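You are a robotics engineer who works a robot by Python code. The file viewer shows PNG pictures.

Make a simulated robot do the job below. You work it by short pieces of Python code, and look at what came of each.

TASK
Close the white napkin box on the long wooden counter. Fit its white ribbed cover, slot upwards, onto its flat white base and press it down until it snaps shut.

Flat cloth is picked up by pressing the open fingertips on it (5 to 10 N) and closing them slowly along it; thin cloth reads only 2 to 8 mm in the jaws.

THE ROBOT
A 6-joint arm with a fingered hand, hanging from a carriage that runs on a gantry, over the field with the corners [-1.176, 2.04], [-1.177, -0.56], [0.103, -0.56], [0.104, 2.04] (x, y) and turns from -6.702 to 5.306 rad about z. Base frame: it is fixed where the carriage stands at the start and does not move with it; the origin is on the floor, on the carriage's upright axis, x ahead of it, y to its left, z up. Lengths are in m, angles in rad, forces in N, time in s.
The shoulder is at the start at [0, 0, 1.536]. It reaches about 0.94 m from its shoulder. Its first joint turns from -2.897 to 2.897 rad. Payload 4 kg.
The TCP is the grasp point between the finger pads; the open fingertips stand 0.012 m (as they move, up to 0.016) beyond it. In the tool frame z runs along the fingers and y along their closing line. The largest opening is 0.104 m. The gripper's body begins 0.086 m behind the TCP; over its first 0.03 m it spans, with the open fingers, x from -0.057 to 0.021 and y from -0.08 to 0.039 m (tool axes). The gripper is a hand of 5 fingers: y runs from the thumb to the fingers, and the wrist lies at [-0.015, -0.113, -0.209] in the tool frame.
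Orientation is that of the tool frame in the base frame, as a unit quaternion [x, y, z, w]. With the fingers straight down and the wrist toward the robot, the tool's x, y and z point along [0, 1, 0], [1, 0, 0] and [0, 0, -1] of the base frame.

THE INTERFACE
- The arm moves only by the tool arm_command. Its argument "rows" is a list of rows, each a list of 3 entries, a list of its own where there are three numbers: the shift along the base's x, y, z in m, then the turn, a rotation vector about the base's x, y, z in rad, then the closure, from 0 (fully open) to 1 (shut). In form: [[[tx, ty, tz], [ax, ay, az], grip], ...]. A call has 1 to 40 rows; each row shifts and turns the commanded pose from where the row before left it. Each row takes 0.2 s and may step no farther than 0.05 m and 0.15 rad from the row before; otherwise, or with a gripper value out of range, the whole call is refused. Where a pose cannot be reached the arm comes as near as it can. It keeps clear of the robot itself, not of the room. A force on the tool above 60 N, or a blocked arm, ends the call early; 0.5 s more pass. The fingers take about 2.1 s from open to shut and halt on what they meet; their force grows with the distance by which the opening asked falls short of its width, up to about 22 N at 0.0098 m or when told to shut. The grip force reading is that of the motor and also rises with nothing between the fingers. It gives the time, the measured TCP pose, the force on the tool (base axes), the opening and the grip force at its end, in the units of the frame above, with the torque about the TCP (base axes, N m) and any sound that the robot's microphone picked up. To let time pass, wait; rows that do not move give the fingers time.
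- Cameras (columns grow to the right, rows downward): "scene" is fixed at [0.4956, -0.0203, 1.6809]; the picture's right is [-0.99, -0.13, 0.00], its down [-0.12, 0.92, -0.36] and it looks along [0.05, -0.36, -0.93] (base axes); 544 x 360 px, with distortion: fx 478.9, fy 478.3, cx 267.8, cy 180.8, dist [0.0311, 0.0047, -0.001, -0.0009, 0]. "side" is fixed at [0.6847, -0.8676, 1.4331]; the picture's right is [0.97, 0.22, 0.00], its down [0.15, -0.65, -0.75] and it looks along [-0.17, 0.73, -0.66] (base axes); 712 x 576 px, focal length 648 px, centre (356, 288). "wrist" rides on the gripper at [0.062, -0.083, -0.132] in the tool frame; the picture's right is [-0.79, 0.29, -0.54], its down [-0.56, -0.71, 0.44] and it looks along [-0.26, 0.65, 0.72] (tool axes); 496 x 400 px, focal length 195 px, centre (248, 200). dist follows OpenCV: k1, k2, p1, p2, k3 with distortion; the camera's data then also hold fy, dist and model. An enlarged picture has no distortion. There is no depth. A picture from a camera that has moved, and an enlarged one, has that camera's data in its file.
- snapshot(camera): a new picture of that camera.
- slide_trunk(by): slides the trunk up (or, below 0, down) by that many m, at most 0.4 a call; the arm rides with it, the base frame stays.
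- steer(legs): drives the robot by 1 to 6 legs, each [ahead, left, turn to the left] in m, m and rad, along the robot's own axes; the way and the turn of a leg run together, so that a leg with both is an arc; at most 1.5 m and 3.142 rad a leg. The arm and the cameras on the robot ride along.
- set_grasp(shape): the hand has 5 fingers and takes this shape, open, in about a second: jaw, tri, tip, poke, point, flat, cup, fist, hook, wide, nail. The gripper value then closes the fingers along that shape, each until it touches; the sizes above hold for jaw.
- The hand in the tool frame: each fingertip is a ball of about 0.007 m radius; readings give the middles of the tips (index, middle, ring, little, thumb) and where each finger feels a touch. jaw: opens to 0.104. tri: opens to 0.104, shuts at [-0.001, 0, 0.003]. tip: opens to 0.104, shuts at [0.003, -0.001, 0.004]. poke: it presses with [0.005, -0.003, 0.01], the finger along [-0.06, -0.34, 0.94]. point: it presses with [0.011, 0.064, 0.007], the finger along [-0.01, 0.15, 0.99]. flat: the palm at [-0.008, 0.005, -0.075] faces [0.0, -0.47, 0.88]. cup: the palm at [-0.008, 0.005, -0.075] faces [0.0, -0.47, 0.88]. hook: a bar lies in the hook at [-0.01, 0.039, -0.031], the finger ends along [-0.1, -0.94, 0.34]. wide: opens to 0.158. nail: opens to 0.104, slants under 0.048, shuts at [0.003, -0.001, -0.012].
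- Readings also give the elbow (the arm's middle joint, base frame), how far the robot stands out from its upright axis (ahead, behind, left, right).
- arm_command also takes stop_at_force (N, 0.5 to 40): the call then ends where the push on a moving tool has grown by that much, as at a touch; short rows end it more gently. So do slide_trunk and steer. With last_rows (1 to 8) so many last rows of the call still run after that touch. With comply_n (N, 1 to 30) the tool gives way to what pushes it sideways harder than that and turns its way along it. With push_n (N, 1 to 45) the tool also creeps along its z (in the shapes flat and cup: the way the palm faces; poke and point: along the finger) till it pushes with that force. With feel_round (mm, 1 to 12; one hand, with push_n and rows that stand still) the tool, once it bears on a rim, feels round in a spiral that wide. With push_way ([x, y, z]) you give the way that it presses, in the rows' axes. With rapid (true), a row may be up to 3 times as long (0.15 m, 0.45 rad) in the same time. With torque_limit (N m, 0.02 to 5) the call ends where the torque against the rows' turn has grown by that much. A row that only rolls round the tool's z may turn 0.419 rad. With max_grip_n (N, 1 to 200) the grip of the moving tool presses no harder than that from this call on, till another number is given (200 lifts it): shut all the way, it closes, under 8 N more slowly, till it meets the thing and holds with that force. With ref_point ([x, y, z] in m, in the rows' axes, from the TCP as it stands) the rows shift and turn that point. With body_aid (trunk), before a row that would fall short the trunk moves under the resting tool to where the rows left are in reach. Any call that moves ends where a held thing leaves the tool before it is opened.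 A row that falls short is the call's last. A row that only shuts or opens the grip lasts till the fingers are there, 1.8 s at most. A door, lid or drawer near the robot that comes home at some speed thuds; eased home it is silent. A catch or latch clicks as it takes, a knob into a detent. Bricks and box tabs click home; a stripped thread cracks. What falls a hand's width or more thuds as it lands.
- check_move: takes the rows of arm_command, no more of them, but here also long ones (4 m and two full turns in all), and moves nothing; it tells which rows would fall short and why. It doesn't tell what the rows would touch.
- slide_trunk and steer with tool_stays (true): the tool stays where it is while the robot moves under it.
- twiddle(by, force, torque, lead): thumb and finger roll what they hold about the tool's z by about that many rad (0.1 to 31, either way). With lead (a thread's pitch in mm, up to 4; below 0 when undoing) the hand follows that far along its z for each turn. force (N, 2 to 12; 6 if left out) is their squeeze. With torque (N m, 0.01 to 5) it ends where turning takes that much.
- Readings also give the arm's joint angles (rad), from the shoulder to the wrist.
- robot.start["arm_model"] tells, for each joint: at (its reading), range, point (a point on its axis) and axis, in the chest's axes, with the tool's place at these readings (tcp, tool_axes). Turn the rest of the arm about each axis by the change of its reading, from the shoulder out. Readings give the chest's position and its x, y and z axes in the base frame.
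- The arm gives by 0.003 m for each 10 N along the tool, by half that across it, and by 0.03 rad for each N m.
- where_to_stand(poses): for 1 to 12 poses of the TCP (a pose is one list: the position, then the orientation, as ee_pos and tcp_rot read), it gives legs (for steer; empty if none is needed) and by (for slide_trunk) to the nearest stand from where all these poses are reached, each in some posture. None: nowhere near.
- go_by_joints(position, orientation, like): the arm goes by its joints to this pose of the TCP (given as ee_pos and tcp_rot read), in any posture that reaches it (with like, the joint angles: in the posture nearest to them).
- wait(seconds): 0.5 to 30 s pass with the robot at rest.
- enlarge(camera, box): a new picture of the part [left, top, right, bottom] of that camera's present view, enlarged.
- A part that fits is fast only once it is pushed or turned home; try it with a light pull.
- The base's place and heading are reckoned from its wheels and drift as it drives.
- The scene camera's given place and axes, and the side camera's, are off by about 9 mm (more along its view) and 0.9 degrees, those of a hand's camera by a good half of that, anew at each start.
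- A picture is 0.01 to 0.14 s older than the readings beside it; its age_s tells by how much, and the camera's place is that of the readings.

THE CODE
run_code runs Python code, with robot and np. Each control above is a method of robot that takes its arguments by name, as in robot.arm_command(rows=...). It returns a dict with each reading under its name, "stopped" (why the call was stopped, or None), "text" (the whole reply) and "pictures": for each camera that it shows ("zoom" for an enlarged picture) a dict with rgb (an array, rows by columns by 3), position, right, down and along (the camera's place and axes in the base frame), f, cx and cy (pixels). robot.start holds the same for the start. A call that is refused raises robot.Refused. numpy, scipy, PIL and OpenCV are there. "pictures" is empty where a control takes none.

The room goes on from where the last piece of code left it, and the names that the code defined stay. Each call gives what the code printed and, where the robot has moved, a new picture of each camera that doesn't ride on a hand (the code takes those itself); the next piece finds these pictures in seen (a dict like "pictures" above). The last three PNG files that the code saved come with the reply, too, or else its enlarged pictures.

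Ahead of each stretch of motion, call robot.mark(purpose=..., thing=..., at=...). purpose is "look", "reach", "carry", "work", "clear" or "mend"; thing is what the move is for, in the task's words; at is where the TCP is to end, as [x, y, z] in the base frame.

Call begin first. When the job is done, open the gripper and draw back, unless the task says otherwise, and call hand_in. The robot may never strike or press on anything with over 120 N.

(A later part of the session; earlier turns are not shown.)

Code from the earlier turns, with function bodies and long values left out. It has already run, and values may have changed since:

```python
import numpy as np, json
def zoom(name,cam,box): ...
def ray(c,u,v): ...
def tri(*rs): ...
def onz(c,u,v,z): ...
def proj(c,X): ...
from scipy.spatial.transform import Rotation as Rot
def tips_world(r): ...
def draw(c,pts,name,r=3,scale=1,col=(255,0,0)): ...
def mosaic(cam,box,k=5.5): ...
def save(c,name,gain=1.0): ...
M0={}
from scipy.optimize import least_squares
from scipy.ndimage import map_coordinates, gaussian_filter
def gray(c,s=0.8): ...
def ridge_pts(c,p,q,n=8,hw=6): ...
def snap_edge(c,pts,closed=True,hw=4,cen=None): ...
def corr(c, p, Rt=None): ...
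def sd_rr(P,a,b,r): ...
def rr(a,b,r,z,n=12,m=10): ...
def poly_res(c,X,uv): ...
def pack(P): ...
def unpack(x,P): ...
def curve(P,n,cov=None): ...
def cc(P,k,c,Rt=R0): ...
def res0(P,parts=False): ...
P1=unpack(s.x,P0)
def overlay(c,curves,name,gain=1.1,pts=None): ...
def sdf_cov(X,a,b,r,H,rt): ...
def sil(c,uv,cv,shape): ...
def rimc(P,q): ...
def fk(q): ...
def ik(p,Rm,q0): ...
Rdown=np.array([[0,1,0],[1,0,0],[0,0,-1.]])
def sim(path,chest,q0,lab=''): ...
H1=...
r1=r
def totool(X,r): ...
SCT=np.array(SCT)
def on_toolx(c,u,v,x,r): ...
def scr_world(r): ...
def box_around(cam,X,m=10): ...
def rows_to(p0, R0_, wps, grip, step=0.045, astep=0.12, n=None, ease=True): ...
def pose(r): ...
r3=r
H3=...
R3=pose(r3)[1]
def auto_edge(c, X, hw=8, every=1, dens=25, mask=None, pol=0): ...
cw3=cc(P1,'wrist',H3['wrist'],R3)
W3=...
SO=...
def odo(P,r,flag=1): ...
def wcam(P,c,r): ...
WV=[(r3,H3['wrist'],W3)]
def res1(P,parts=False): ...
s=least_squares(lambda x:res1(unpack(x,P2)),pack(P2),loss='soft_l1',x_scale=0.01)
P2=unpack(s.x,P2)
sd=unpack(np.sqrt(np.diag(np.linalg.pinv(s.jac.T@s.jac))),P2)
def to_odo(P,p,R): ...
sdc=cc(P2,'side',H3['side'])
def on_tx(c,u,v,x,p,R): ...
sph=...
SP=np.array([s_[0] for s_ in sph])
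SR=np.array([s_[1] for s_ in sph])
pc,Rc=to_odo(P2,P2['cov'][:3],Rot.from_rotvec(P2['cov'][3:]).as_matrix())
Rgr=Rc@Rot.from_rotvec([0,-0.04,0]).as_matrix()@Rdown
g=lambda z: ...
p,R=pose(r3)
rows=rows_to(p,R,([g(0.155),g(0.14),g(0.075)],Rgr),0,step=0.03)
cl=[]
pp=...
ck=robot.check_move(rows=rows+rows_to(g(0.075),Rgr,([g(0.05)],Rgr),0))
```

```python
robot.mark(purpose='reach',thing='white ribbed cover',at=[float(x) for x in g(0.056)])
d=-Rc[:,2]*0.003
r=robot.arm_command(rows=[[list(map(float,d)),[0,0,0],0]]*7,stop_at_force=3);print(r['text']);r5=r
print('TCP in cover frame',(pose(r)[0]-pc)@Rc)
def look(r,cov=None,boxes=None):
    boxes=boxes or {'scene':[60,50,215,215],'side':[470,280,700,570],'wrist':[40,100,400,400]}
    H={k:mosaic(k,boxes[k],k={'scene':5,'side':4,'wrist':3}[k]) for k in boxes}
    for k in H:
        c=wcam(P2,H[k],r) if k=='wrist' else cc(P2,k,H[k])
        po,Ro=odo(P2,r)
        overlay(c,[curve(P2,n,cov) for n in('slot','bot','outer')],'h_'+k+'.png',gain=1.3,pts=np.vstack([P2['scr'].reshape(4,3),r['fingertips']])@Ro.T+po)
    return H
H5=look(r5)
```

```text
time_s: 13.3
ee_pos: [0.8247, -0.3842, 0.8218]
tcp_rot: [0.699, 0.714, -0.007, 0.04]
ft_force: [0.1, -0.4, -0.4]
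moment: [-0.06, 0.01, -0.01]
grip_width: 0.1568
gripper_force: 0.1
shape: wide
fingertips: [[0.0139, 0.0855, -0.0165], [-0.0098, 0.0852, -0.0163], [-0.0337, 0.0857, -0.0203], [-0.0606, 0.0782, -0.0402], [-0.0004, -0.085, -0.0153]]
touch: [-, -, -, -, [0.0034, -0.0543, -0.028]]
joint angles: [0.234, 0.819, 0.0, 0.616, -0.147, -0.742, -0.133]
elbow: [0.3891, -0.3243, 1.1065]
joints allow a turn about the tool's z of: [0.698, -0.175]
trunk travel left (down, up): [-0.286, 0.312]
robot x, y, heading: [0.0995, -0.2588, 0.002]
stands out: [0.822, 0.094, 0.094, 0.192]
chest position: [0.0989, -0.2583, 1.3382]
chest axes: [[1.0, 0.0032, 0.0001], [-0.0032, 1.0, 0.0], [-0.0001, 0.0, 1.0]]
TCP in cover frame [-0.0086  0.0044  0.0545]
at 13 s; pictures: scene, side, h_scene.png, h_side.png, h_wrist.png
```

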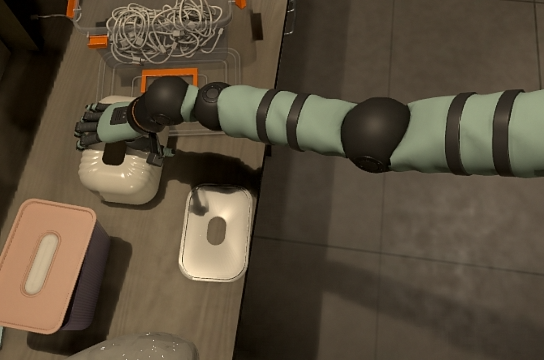

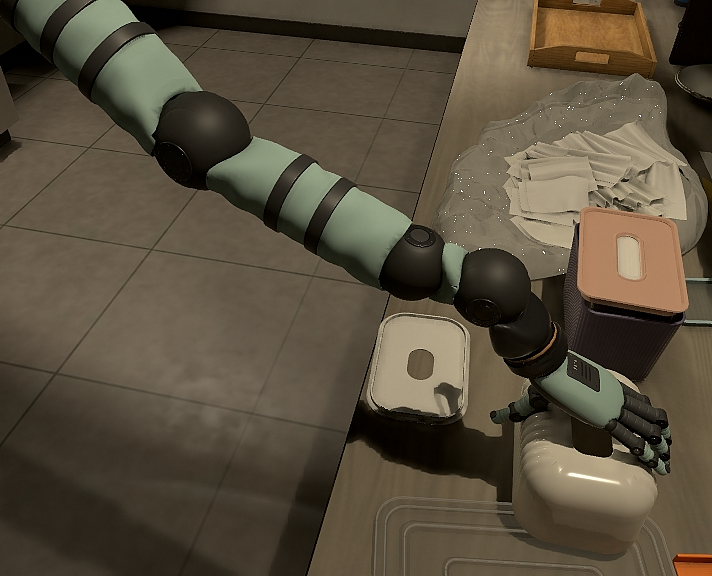

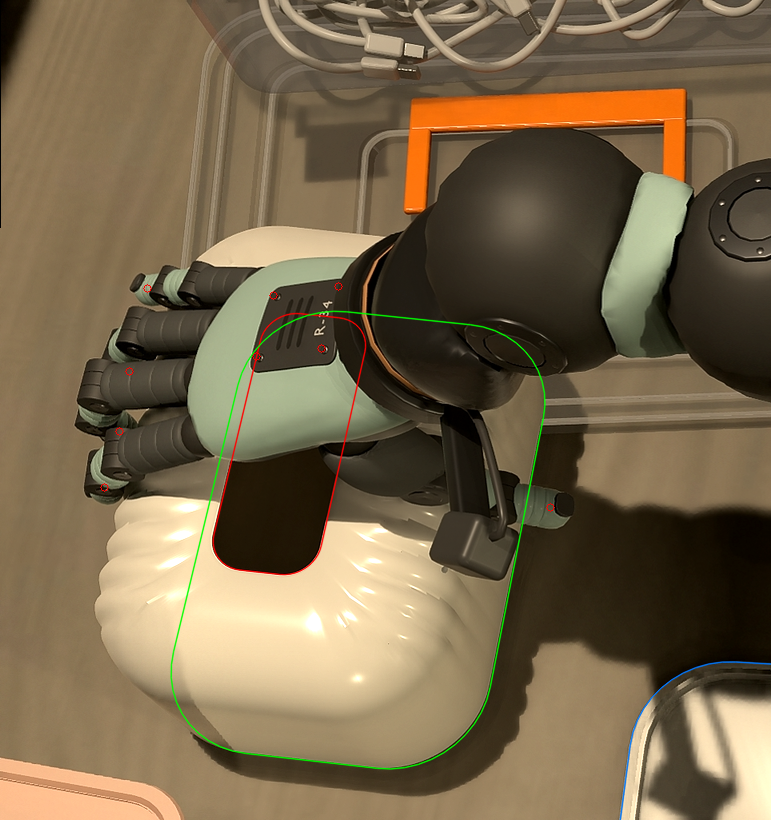

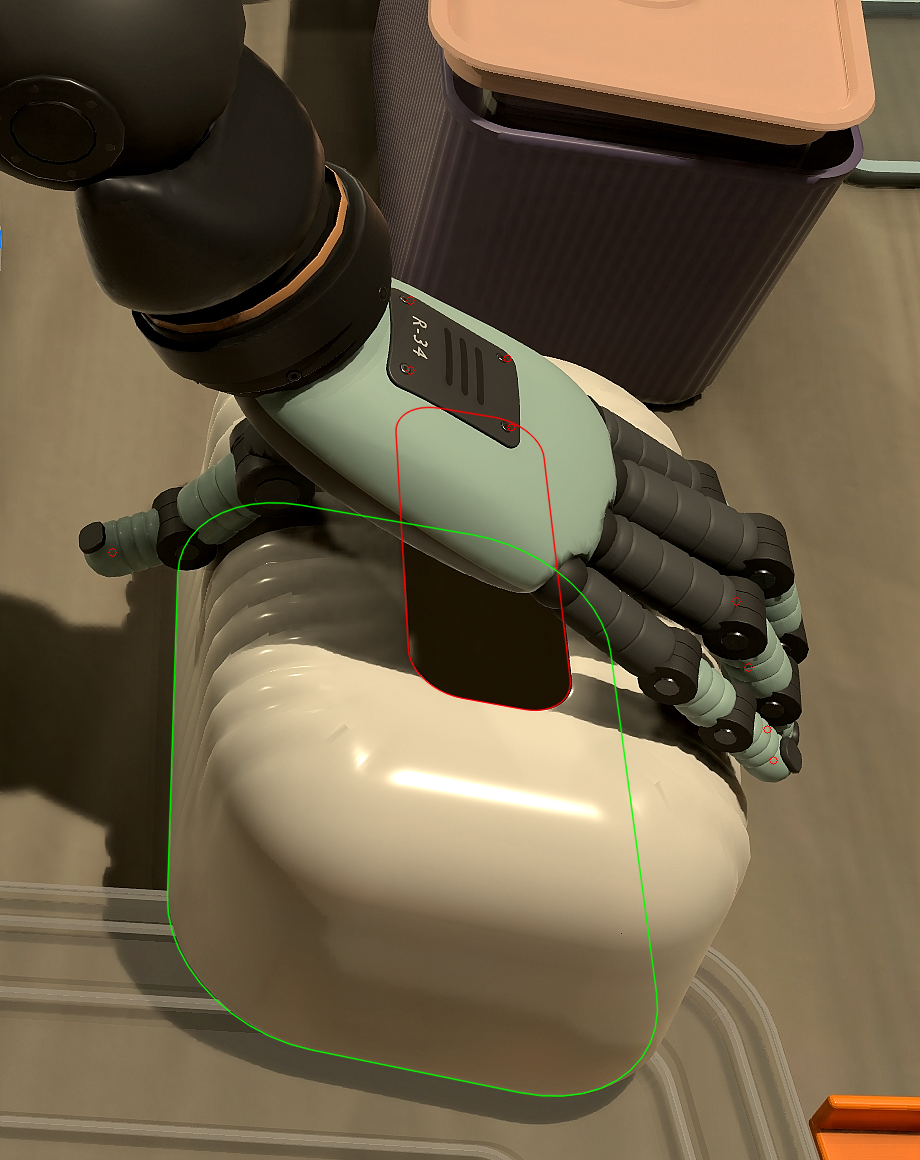

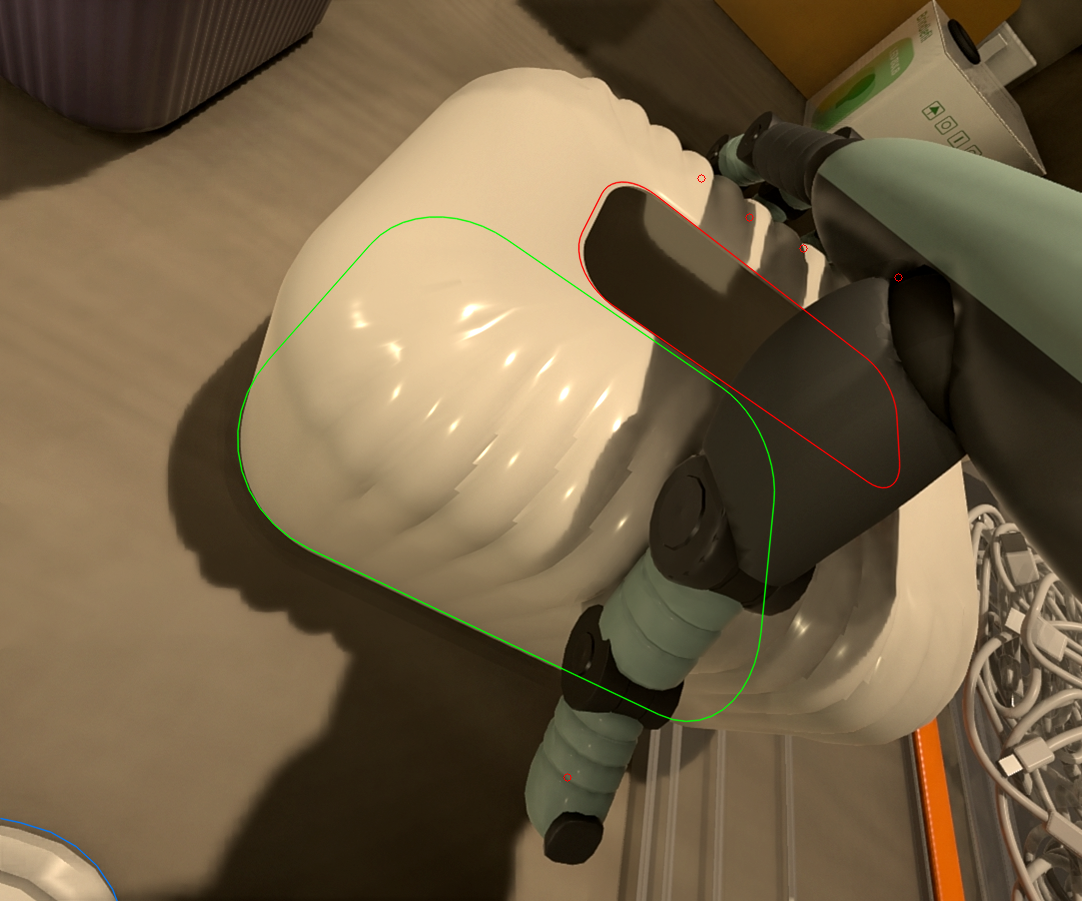

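```python
robot.mark(purpose='reach',thing='white ribbed cover',at=[0.8235,-0.384,0.820])
rows=[[[-0.001,0,-0.002],[0,0,0],0.0],[[0,0,0],[0,0,0],0.06],[[0,0,0],[0,0,0],0.10],[[0,0,0],[0,0,0],0.14],[[0,0,0],[0,0,0],0.14],[[0,0,0],[0,0,0],0.14]]
r=robot.arm_command(rows=rows,max_grip_n=18);print(r['text']);r6=r
print('TCP in cover frame',(pose(r)[0]-pc)@Rc)
H6=look(r6)
```

```text
time_s: 14.9
ee_pos: [0.825, -0.3846, 0.8215]
tcp_rot: [0.7, 0.713, -0.005, 0.043]
ft_force: [0.4, 0.8, 2.9]
mean force: [0.15, -0.15, 2.62]
moment: [-0.11, -0.16, 0.05]
grip_width: 0.1527
gripper_force: 5.1
shape: wide
fingertips: [[0.0136, 0.0836, -0.0158], [-0.0101, 0.0833, -0.0139], [-0.0339, 0.082, -0.016], [-0.0593, 0.0728, -0.0328], [0.0, -0.0846, -0.0132]]
touch: [[0.0143, 0.075, -0.0229], [-0.0095, 0.0764, -0.0119], [-0.0343, 0.0761, -0.0164], [-0.0582, 0.0669, -0.032], [0.0026, -0.0545, -0.0289]]
joint angles: [0.234, 0.812, 0.0, 0.625, -0.145, -0.738, -0.136]
elbow: [0.3882, -0.3274, 1.1054]
joints allow a turn about the tool's z of: [0.698, -0.175]
trunk travel left (down, up): [-0.286, 0.312]
robot x, y, heading: [0.0996, -0.2588, 0.002]
stands out: [0.82, 0.094, 0.094, 0.192]
chest position: [0.0992, -0.2583, 1.3382]
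chest axes: [[1.0, 0.0032, 0.0004], [-0.0032, 1.0, 0.0], [-0.0004, 0.0, 1.0]]
TCP in cover frame [-0.0083  0.004   0.0542]
at 15 s; pictures: scene, side, h_scene.png, h_side.png, h_wrist.png
```

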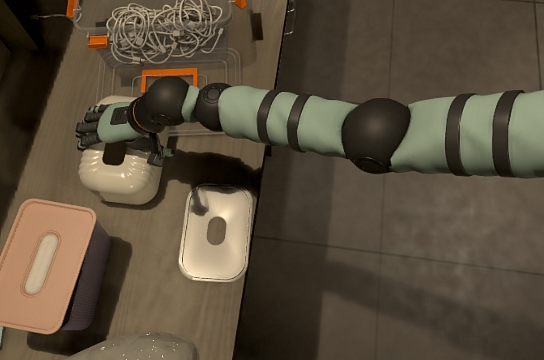

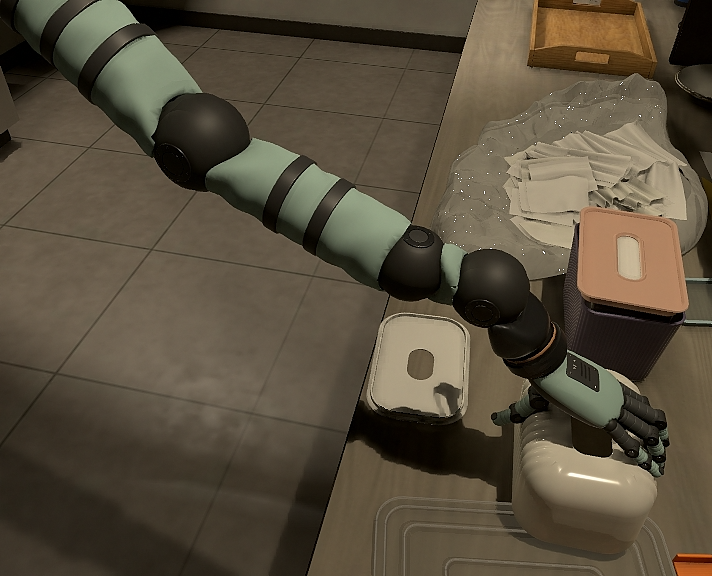

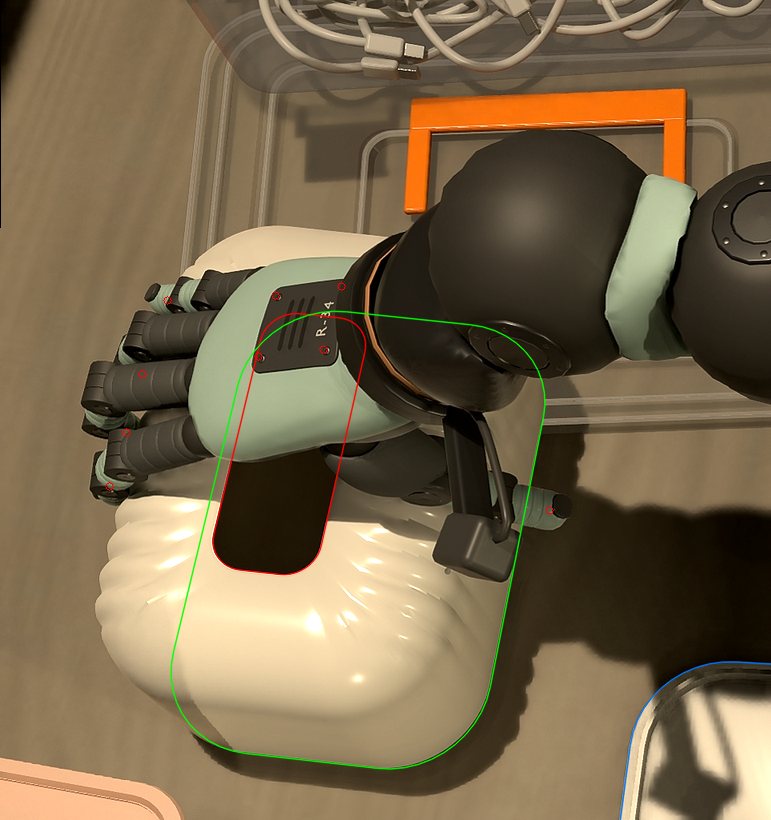

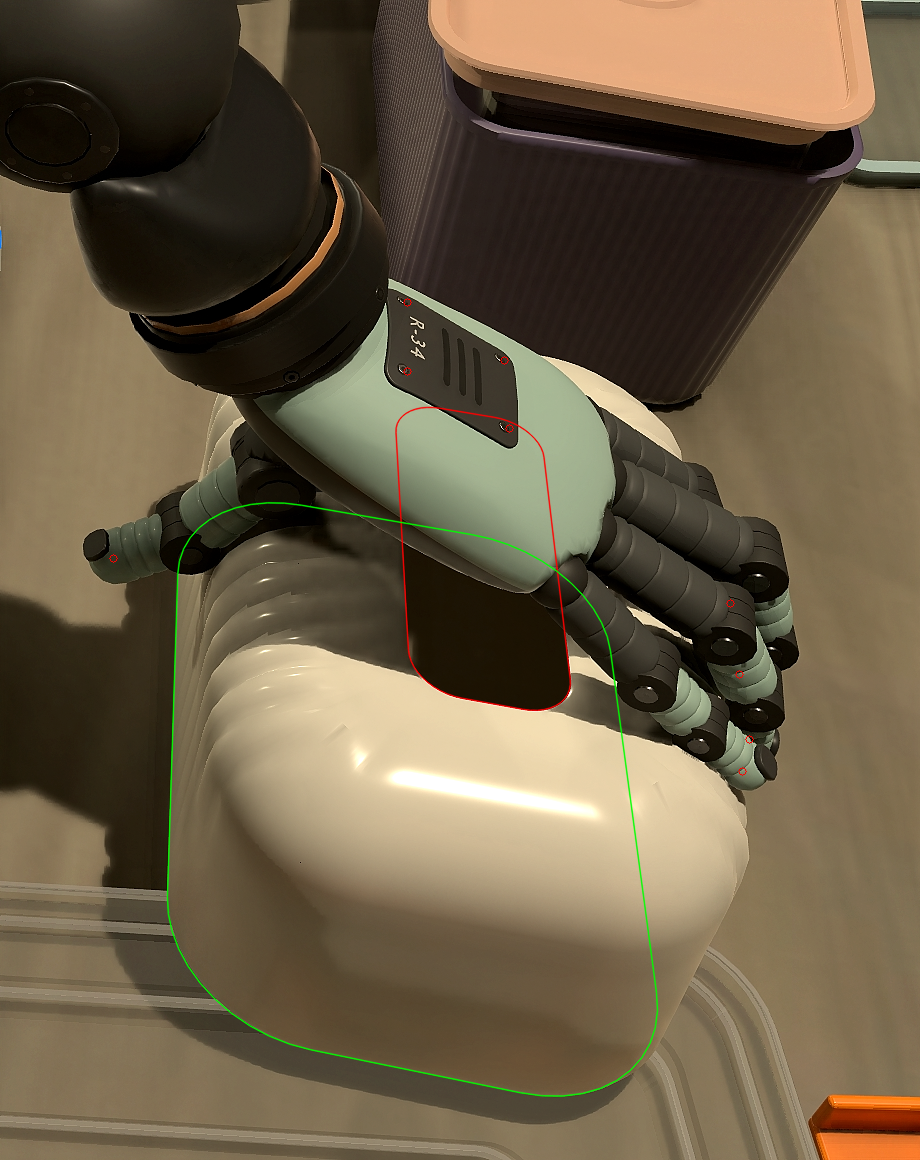

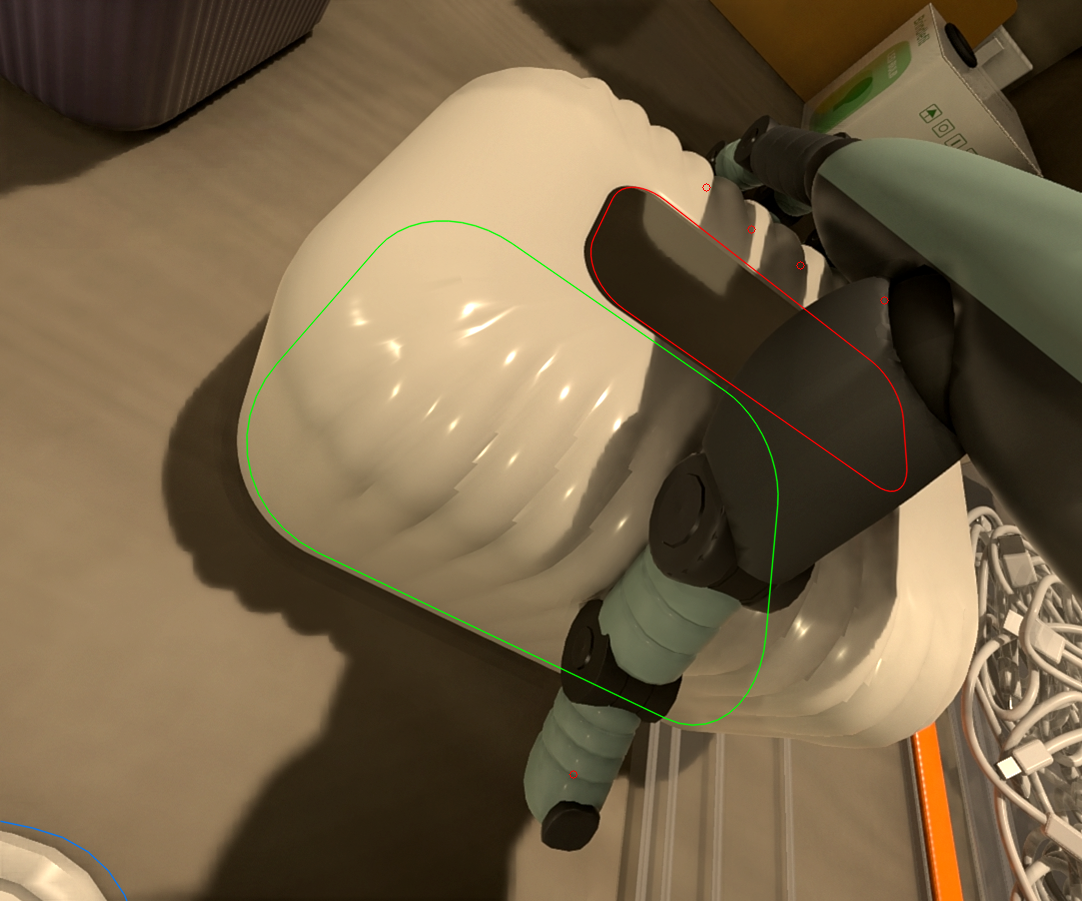

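```python
robot.mark(purpose='reach',thing='white ribbed cover',at=[0.8235,-0.384,0.820])
r=robot.arm_command(rows=[[[0,0,0],[0,0,0],1.0]],max_grip_n=16);print(r['text']);r7=r
print('TCP in cover frame',(pose(r)[0]-pc)@Rc)
H7=look(r7,boxes={'side':[470,280,700,570],'wrist':[40,100,400,400]})
```

```text
time_s: 15.3
ee_pos: [0.825, -0.3846, 0.8215]
tcp_rot: [0.7, 0.713, -0.005, 0.043]
ft_force: [1.4, 0.2, 2.7]
mean force: [0.81, 0.28, 3.36]
moment: [-0.09, -0.17, 0.1]
grip_width: 0.1526
gripper_force: 5.5
shape: wide
fingertips: [[0.0136, 0.0836, -0.0158], [-0.0108, 0.0837, -0.0128], [-0.0339, 0.082, -0.016], [-0.0593, 0.0728, -0.0328], [0.0, -0.0846, -0.0132]]
touch: [[0.0142, 0.075, -0.0231], [-0.0101, 0.0773, -0.0119], [-0.034, 0.0758, -0.0172], [-0.0584, 0.0668, -0.0335], [0.003, -0.054, -0.0291]]
joint angles: [0.234, 0.812, 0.0, 0.625, -0.145, -0.738, -0.136]
elbow: [0.3882, -0.3274, 1.1054]
joints allow a turn about the tool's z of: [0.698, -0.175]
trunk travel left (down, up): [-0.286, 0.312]
robot x, y, heading: [0.0996, -0.2588, 0.002]
stands out: [0.82, 0.094, 0.094, 0.192]
chest position: [0.0992, -0.2583, 1.3382]
chest axes: [[1.0, 0.0032, 0.0004], [-0.0032, 1.0, 0.0], [-0.0004, 0.0, 1.0]]
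TCP in cover frame [-0.0083  0.004   0.0542]
at 15 s; pictures: scene, side, h_side.png, h_wrist.png
```

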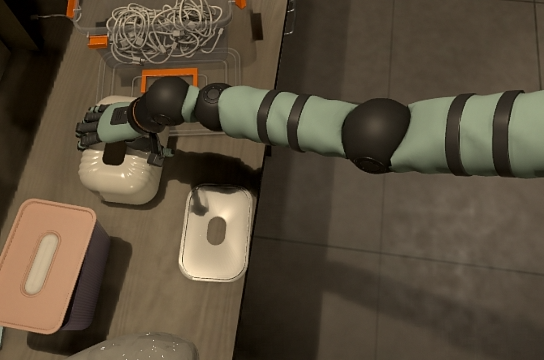

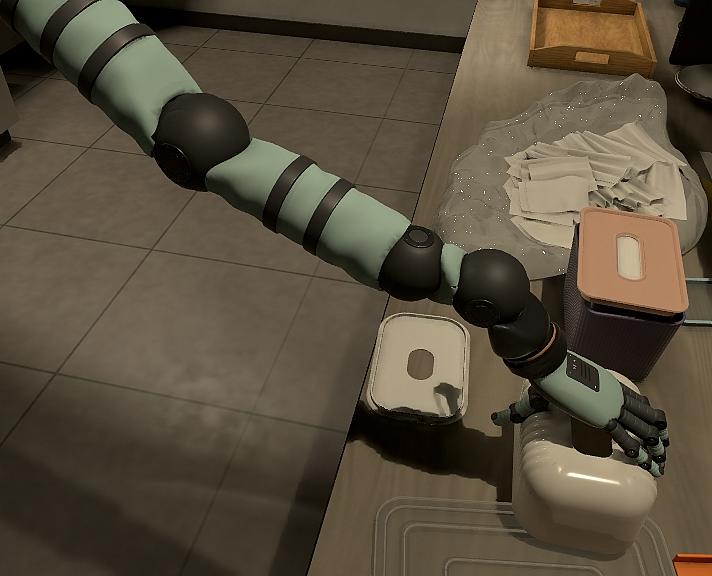

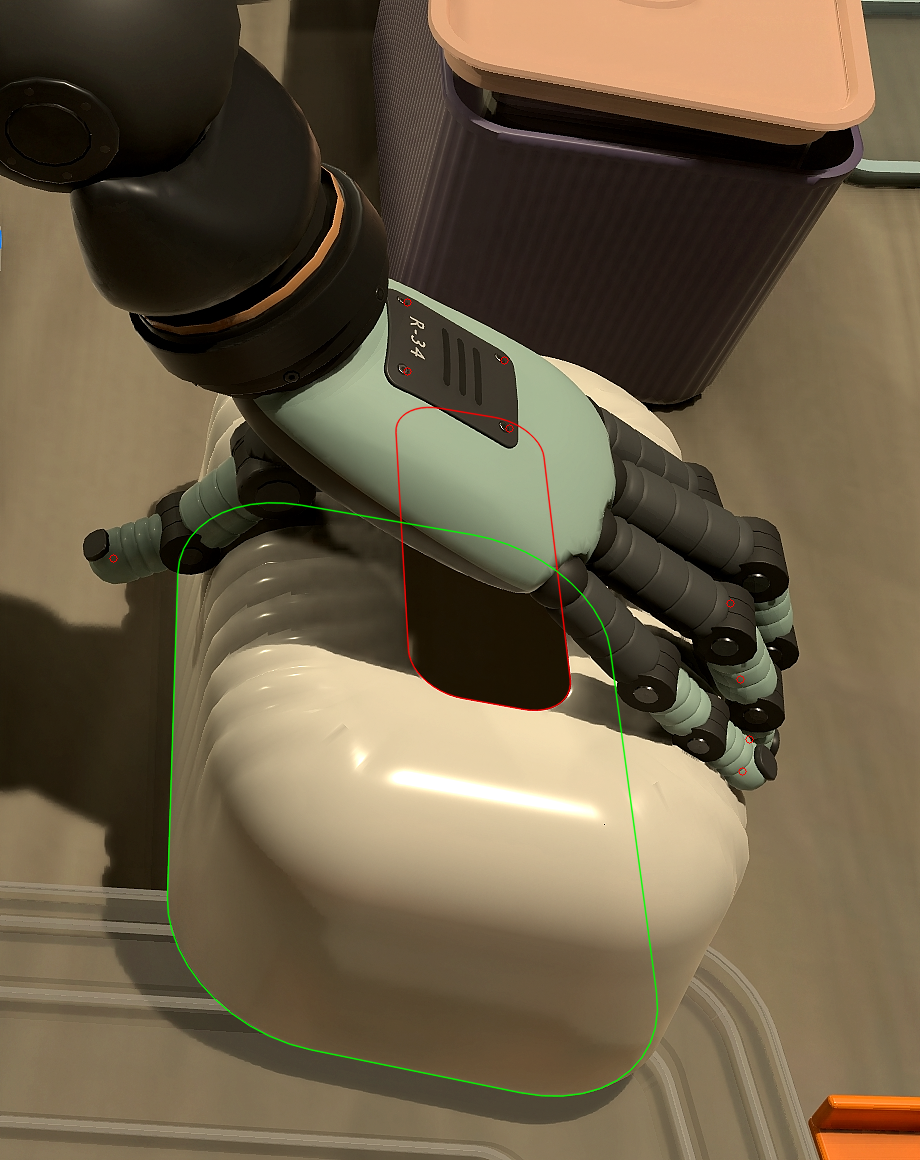

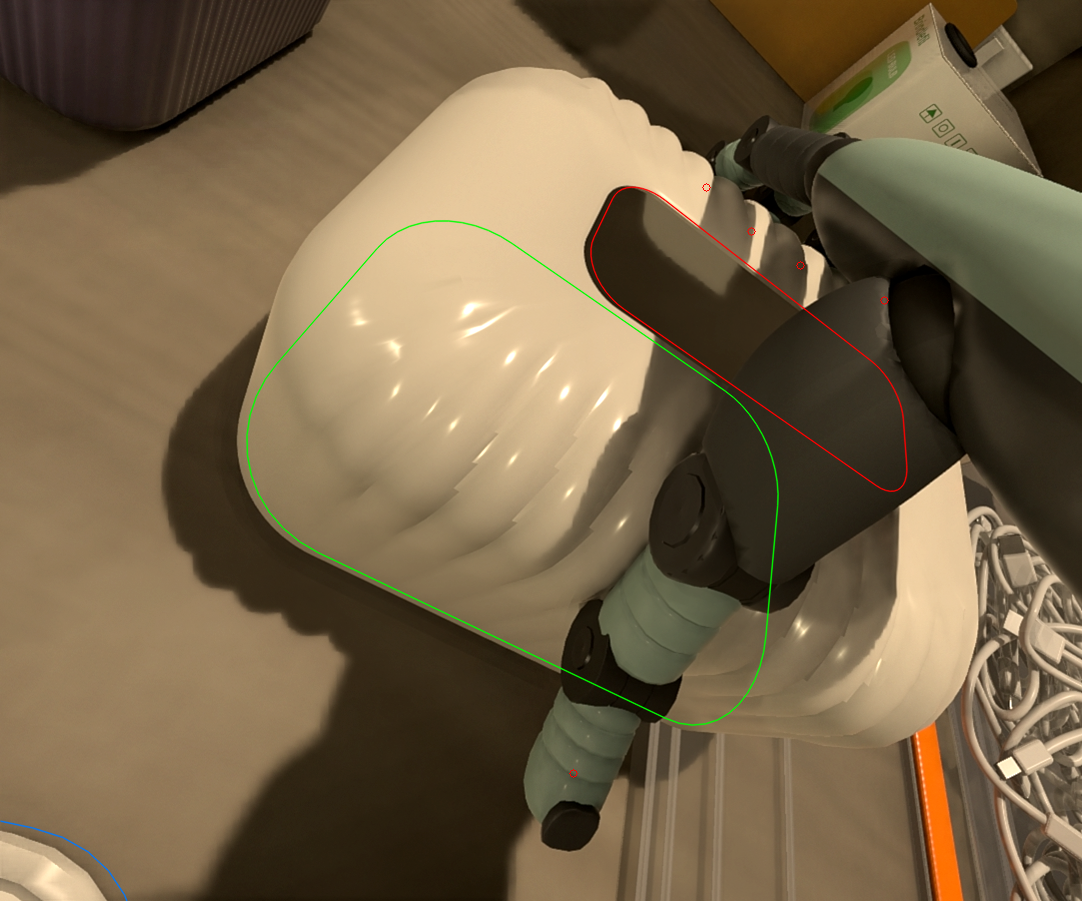

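```python
robot.mark(purpose='carry',thing='white ribbed cover',at=[0.625,-0.257,0.82])
rows=[[[0,0,dz],[0,0,0],1.0] for dz in (0.002,0.003,0.004,0.005,0.005,0.003)]
r=robot.arm_command(rows=rows);print(r['text']);r8=r
def cov_from_tool(r,Tc):
    p,R=odo(P2,r);return np.r_[p+R@Tc[0],Rot.from_matrix(R@Tc[1]).as_rotvec()]
p,R=odo(P2,r7);Tc=(R.T@(P2['cov'][:3]-p),R.T@Rot.from_rotvec(P2['cov'][3:]).as_matrix())
H8=look(r8,cov=cov_from_tool(r8,Tc))
```

```text
time_s: 16.9
ee_pos: [0.824, -0.3853, 0.8376]
tcp_rot: [0.7, 0.713, -0.004, 0.04]
ft_force: [-0.5, 0.3, 3.7]
moment: [-0.01, -0.08, 0.02]
grip_width: 0.1424
gripper_force: 5.4
shape: wide
fingertips: [[0.013, 0.0755, -0.0095], [-0.0099, 0.0785, -0.0101], [-0.0332, 0.0794, -0.0147], [-0.0591, 0.0729, -0.0327], [-0.0004, -0.0757, -0.0075]]
touch: [[0.0129, 0.0721, -0.0066], [-0.0105, 0.0717, -0.007], -, -, [0.0017, -0.0535, -0.0169]]
joint angles: [0.237, 0.798, 0.0, 0.705, -0.161, -0.806, -0.117]
elbow: [0.3859, -0.3236, 1.0996]
joints allow a turn about the tool's z of: [0.698, -0.175]
trunk travel left (down, up): [-0.287, 0.311]
robot x, y, heading: [0.0995, -0.2588, 0.002]
stands out: [0.816, 0.094, 0.094, 0.193]
chest position: [0.099, -0.2583, 1.3383]
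chest axes: [[1.0, 0.0032, 0.0002], [-0.0032, 1.0, 0.0], [-0.0002, 0.0, 1.0]]
stopped in row 6: the held thing left the tool; the commanded pose is now the measured one
at 17 s; pictures: scene, side, h_scene.png, h_side.png, h_wrist.png
```

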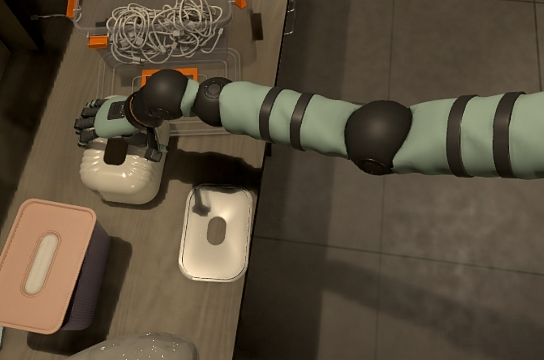

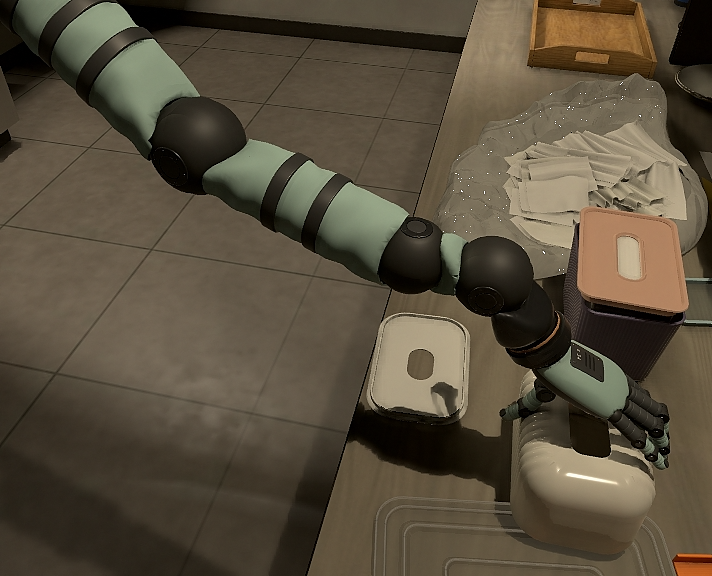

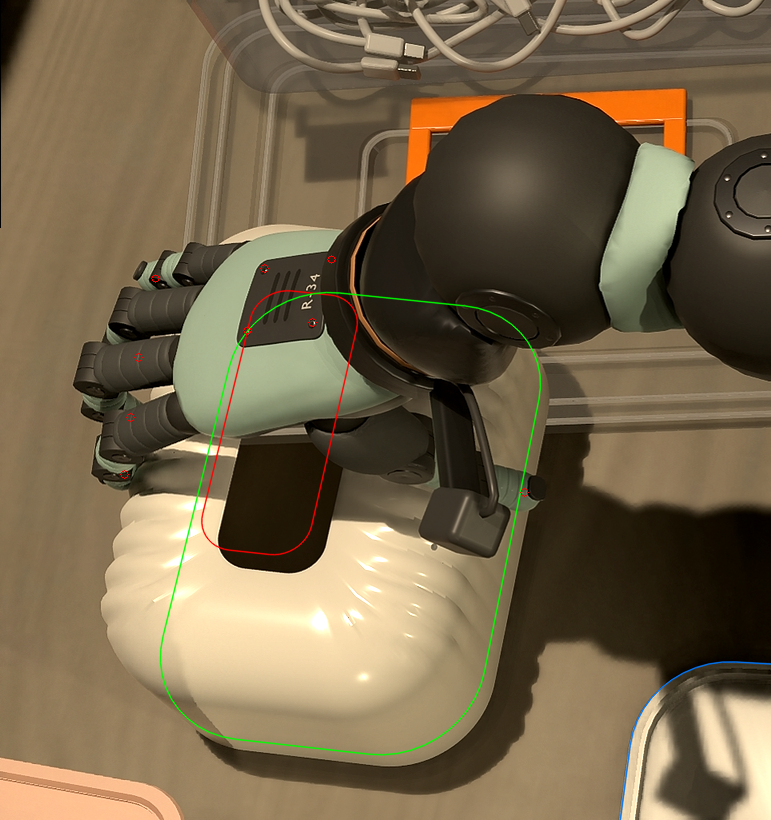

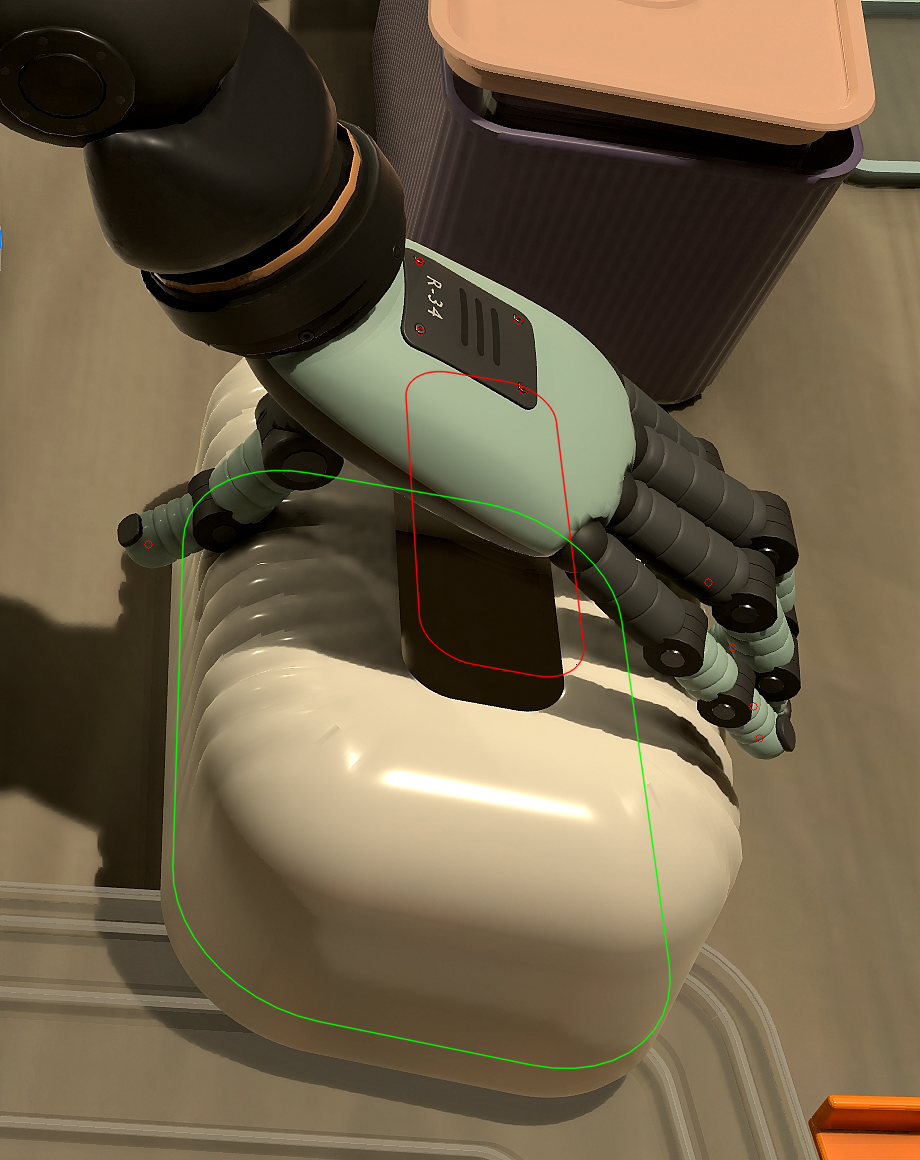

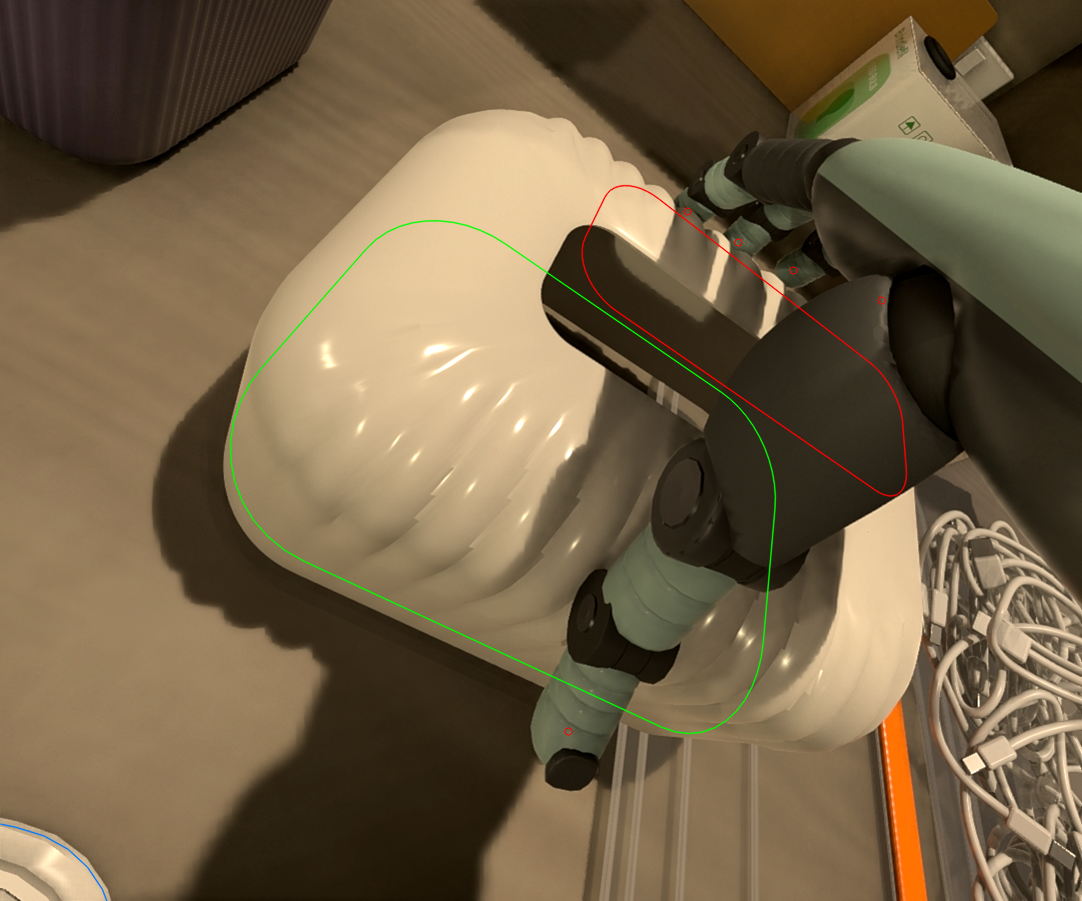

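```python
def rr_dense(a,b,r,z,ds=0.004):
    X=rr(a,b,r,z,n=24);X=np.vstack([X,X[:1]]);L=np.r_[0,np.cumsum(np.linalg.norm(np.diff(X,axis=0),axis=1))]
    s=np.arange(0,L[-1],ds);return np.stack([np.interp(s,L,X[:,j]) for j in range(3)],1)
def coverlike(px):
    r_,g_,b_=px;return r_>70 and r_>g_*1.03 and g_>b_
def edges_cov(c,cv,P,hw=8):
    Rv=Rot.from_rotvec(cv[3:]);cam=Rv.inv().apply(c['position']-cv[:3]);g=gray(c,0.9);H,W=g.shape;out=[]
    for n,dims in(('slot',tuple(P['slot'])),('bot',(*P['bot'],0))):
        X=rr_dense(*dims,ds=0.003 if n=='slot' else 0.005);Q=proj(c,Rv.apply(X)+cv[:3]);pts=[]
        for i in range(len(X)):
            p=Q[i];t=Q[(i+1)%len(X)]-Q[i-1];t/=np.linalg.norm(t);nn=np.array([t[1],-t[0]])
            if nn@(p-Q.mean(0))<0: nn=-nn
            m=hw+8
            if not(m<p[0]<W-m and m<p[1]<H-m): continue
            if n=='bot':
                d=cam-X[i];d/=np.linalg.norm(d);Y=X[i]+np.linspace(0.012,0.2,48)[:,None]*d
                if sdf_cov(Y,0.0662,0.099,0.0395,0.0968,0.03).min()<0.0025: continue
            o=np.arange(-hw,hw+.01,0.2);Pp=p-0.5+o[:,None,None]*nn+np.linspace(-2,2,5)[None,:,None]*t
            gr=np.gradient(map_coordinates(g,[Pp[...,1],Pp[...,0]],order=3,prefilter=False).mean(1))*(1 if n=='slot' else -1)
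            j=gr.argmax()
            if not(2<j<len(o)-3 and gr[j]>0.45): continue
            e=p+o[j]*nn;q=e+nn*(4 if n=='slot' else -4)
            if coverlike(c['rgb'][int(q[1]),int(q[0])].astype(float)): pts.append(e)
        if pts: out.append((n,np.array(pts)))
    return out
def fit_cov(cams,cv,P,hws=(14,7,4),verbose=True):
    cv=np.array(cv,float)
    for hw in hws:
        E=[(c,n,uv) for c in cams for n,uv in edges_cov(c,cv,P,hw)]
        s=least_squares(lambda x:np.concatenate([poly_res(c,curve(P,n,x),uv) for c,n,uv in E]),cv,loss='cauchy',f_scale=max(1,hw/5),x_scale=[.001]*3+[.01]*3);cv=s.x
    if verbose: print([(c['cam'],n,len(uv)) for c,n,uv in E],'median res',np.median(np.abs(s.fun)).round(2),'sd',np.sqrt(np.diag(np.linalg.pinv(s.jac.T@s.jac))))
    return cv
fixed=lambda H:[cc(P2,k,H[k]) for k in('scene','side')]
print('before',fit_cov(fixed(M0),P2['cov'],P2))
cv8=fit_cov(fixed(H8),P2['cov']+[-0.002,0,0,0,0,0],P2);print('now',cv8)
for k in('scene','side'): overlay(cc(P2,k,H8[k]),[curve(P2,n,cv8) for n in('slot','bot')],'h_'+k+'.png')
```

```text
[('scene', 'slot', 91), ('scene', 'bot', 47), ('side', 'slot', 85), ('side', 'bot', 26)] median res 0.19 sd [0.0001 0.0001 0.0001 0.0009 0.0009 0.0008]
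before [ 0.8327 -0.3915  0.7671 -0.0648 -0.006   0.0185]
[('scene', 'slot', 41), ('scene', 'bot', 45), ('side', 'slot', 23), ('side', 'bot', 26)] median res 0.2 sd [0.0001 0.0001 0.0001 0.0013 0.0013 0.0014]
now [ 0.831  -0.3926  0.7672 -0.0664 -0.0051  0.0178]
at 17 s; pictures: h_scene.png, h_side.png
```

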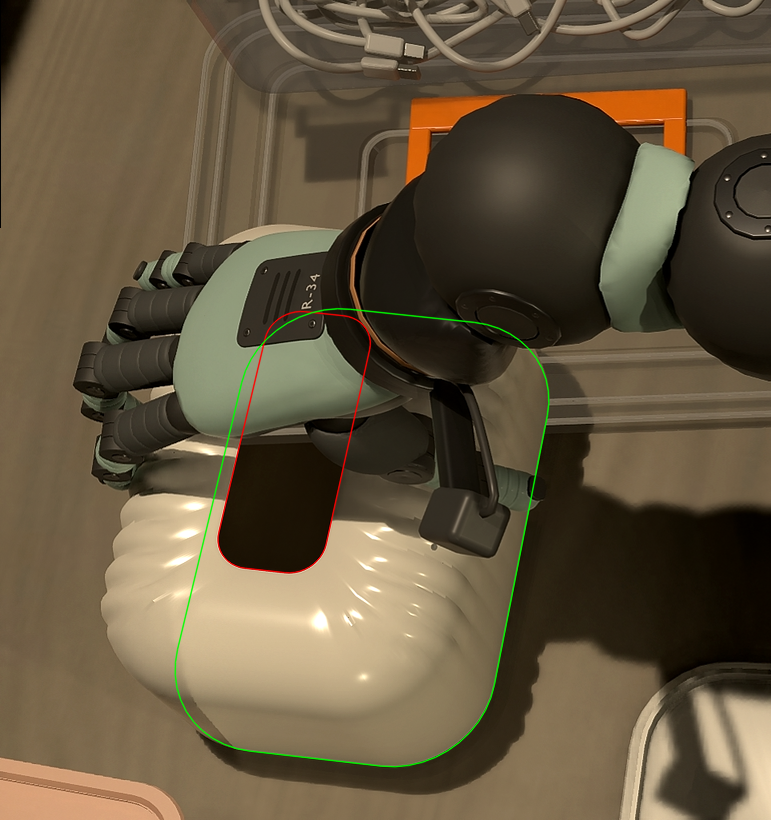

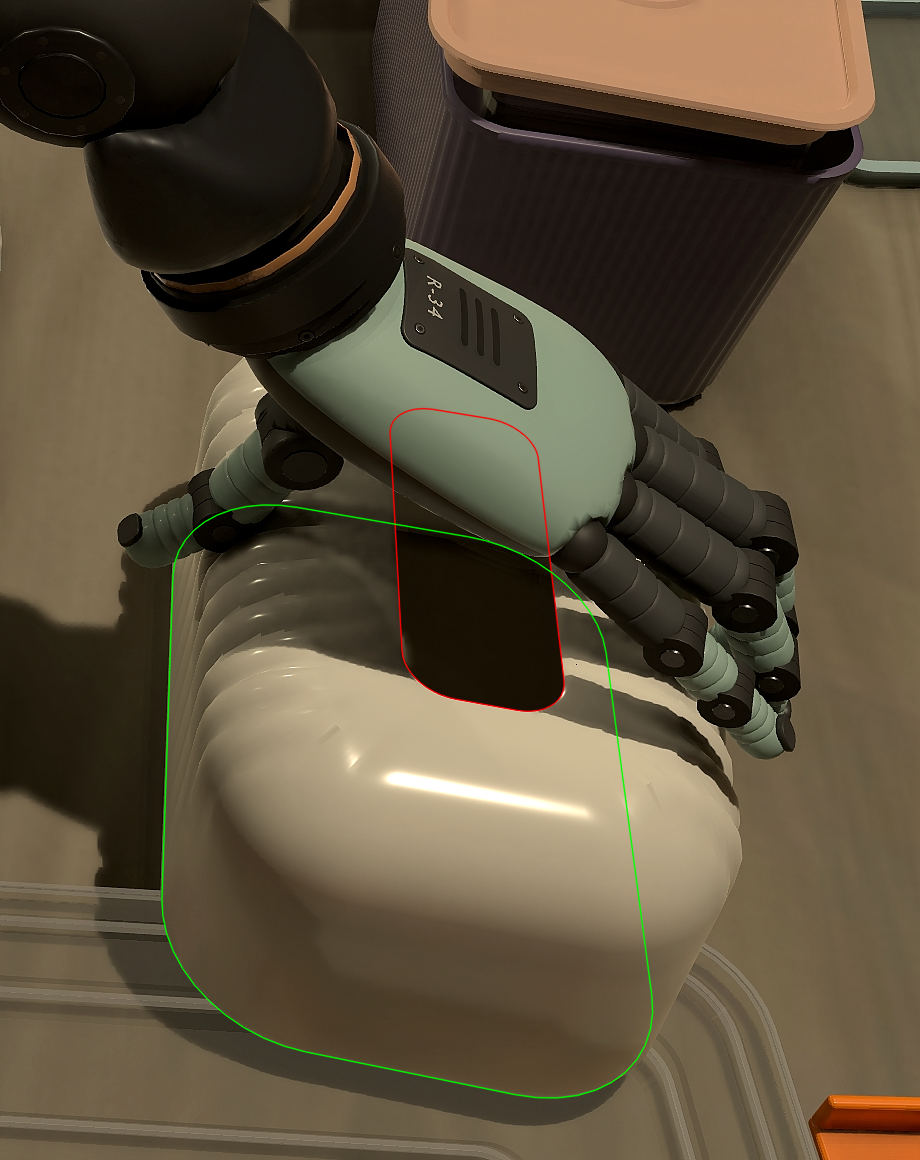

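```python
pc,Rc=to_odo(P2,cv8[:3],Rot.from_rotvec(cv8[3:]).as_matrix())
gc=lambda x,y,z:pc+Rc@np.array([x,y,z])
Re=Rc@Rdown
p,R=pose(r8);print((p-pc)@Rc)
way=[(-0.0065,0.004,0.074,0.02),(-0.007,0.005,0.087,0.02),(-0.010,0.006,0.103,0.05),(-0.017,0.008,0.116,0.25),(-0.028,0.010,0.122,0.45),(-0.038,0.0115,0.122,0.58),(-0.043,0.012,0.120,0.58),(-0.044,0.012,0.118,0.58)]
rv=Rot.from_matrix(Re@R.T).as_rotvec();wr=np.array([0,.1,.2,.25,.2,.15,.1,0])
rows=[];q=p.copy()
for (x,y,z,gp),w_ in zip(way,wr):
    t=gc(x,y,z);rows.append([list(map(float,t-q)),list(map(float,rv*w_)),gp]);q=t
print(robot.check_move(rows=rows)['text'])
robot.mark(purpose='mend',thing='white ribbed cover',at=[float(v) for v in gc(-0.044,0.012,0.066)])
r=robot.arm_command(rows=rows);print(r['text']);r9=r
print('TCP in cover frame',(pose(r)[0]-pc)@Rc);print((tips_world(r)-pc)@Rc)
H9=look(r9,cov=cv8,boxes={'scene':[60,40,225,215],'side':[450,250,700,570],'wrist':[40,100,400,400]})
```

```text
[-0.0077  0.0033  0.0701]
every row is in reach
fingertips at the last pose, as now bent (base frame): [[0.863, -0.359, 0.892], [0.865, -0.382, 0.893], [0.867, -0.404, 0.9], [0.86, -0.429, 0.92], [0.71, -0.374, 0.891]]
time_s: 19.4
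ee_pos: [0.7863, -0.374, 0.8832]
tcp_rot: [0.701, 0.712, -0.024, 0.027]
ft_force: [-0.4, -1.1, 0.2]
moment: [0.03, -0.01, -0.01]
grip_width: 0.0785
gripper_force: 0.0
shape: wide
fingertips: [[0.0096, 0.0413, 0.0039], [-0.0093, 0.0414, 0.0046], [-0.0305, 0.044, 0.0001], [-0.0516, 0.0443, -0.0129], [0.0002, -0.0517, 0.0027]]
joint angles: [0.236, 0.663, 0.0, 1.112, -0.216, -1.119, -0.047]
elbow: [0.3543, -0.3177, 1.0663]
joints allow a turn about the tool's z of: [1.047, -0.698]
trunk travel left (down, up): [-0.287, 0.311]
robot x, y, heading: [0.0996, -0.2588, 0.002]
stands out: [0.757, 0.094, 0.094, 0.177]
chest position: [0.0988, -0.2583, 1.3382]
chest axes: [[1.0, 0.0032, 0.0], [-0.0032, 1.0, 0.0], [0.0, 0.0, 1.0]]
TCP in cover frame [-0.045   0.0121  0.1166]
[[-0.0037  0.0217  0.1126]
 [-0.0036  0.0028  0.112 ]
 [-0.001  -0.0184  0.1166]
 [-0.0007 -0.0394  0.1297]
 [-0.0967  0.0123  0.1139]]
at 20 s; pictures: scene, side, h_scene.png, h_side.png, h_wrist.png
```

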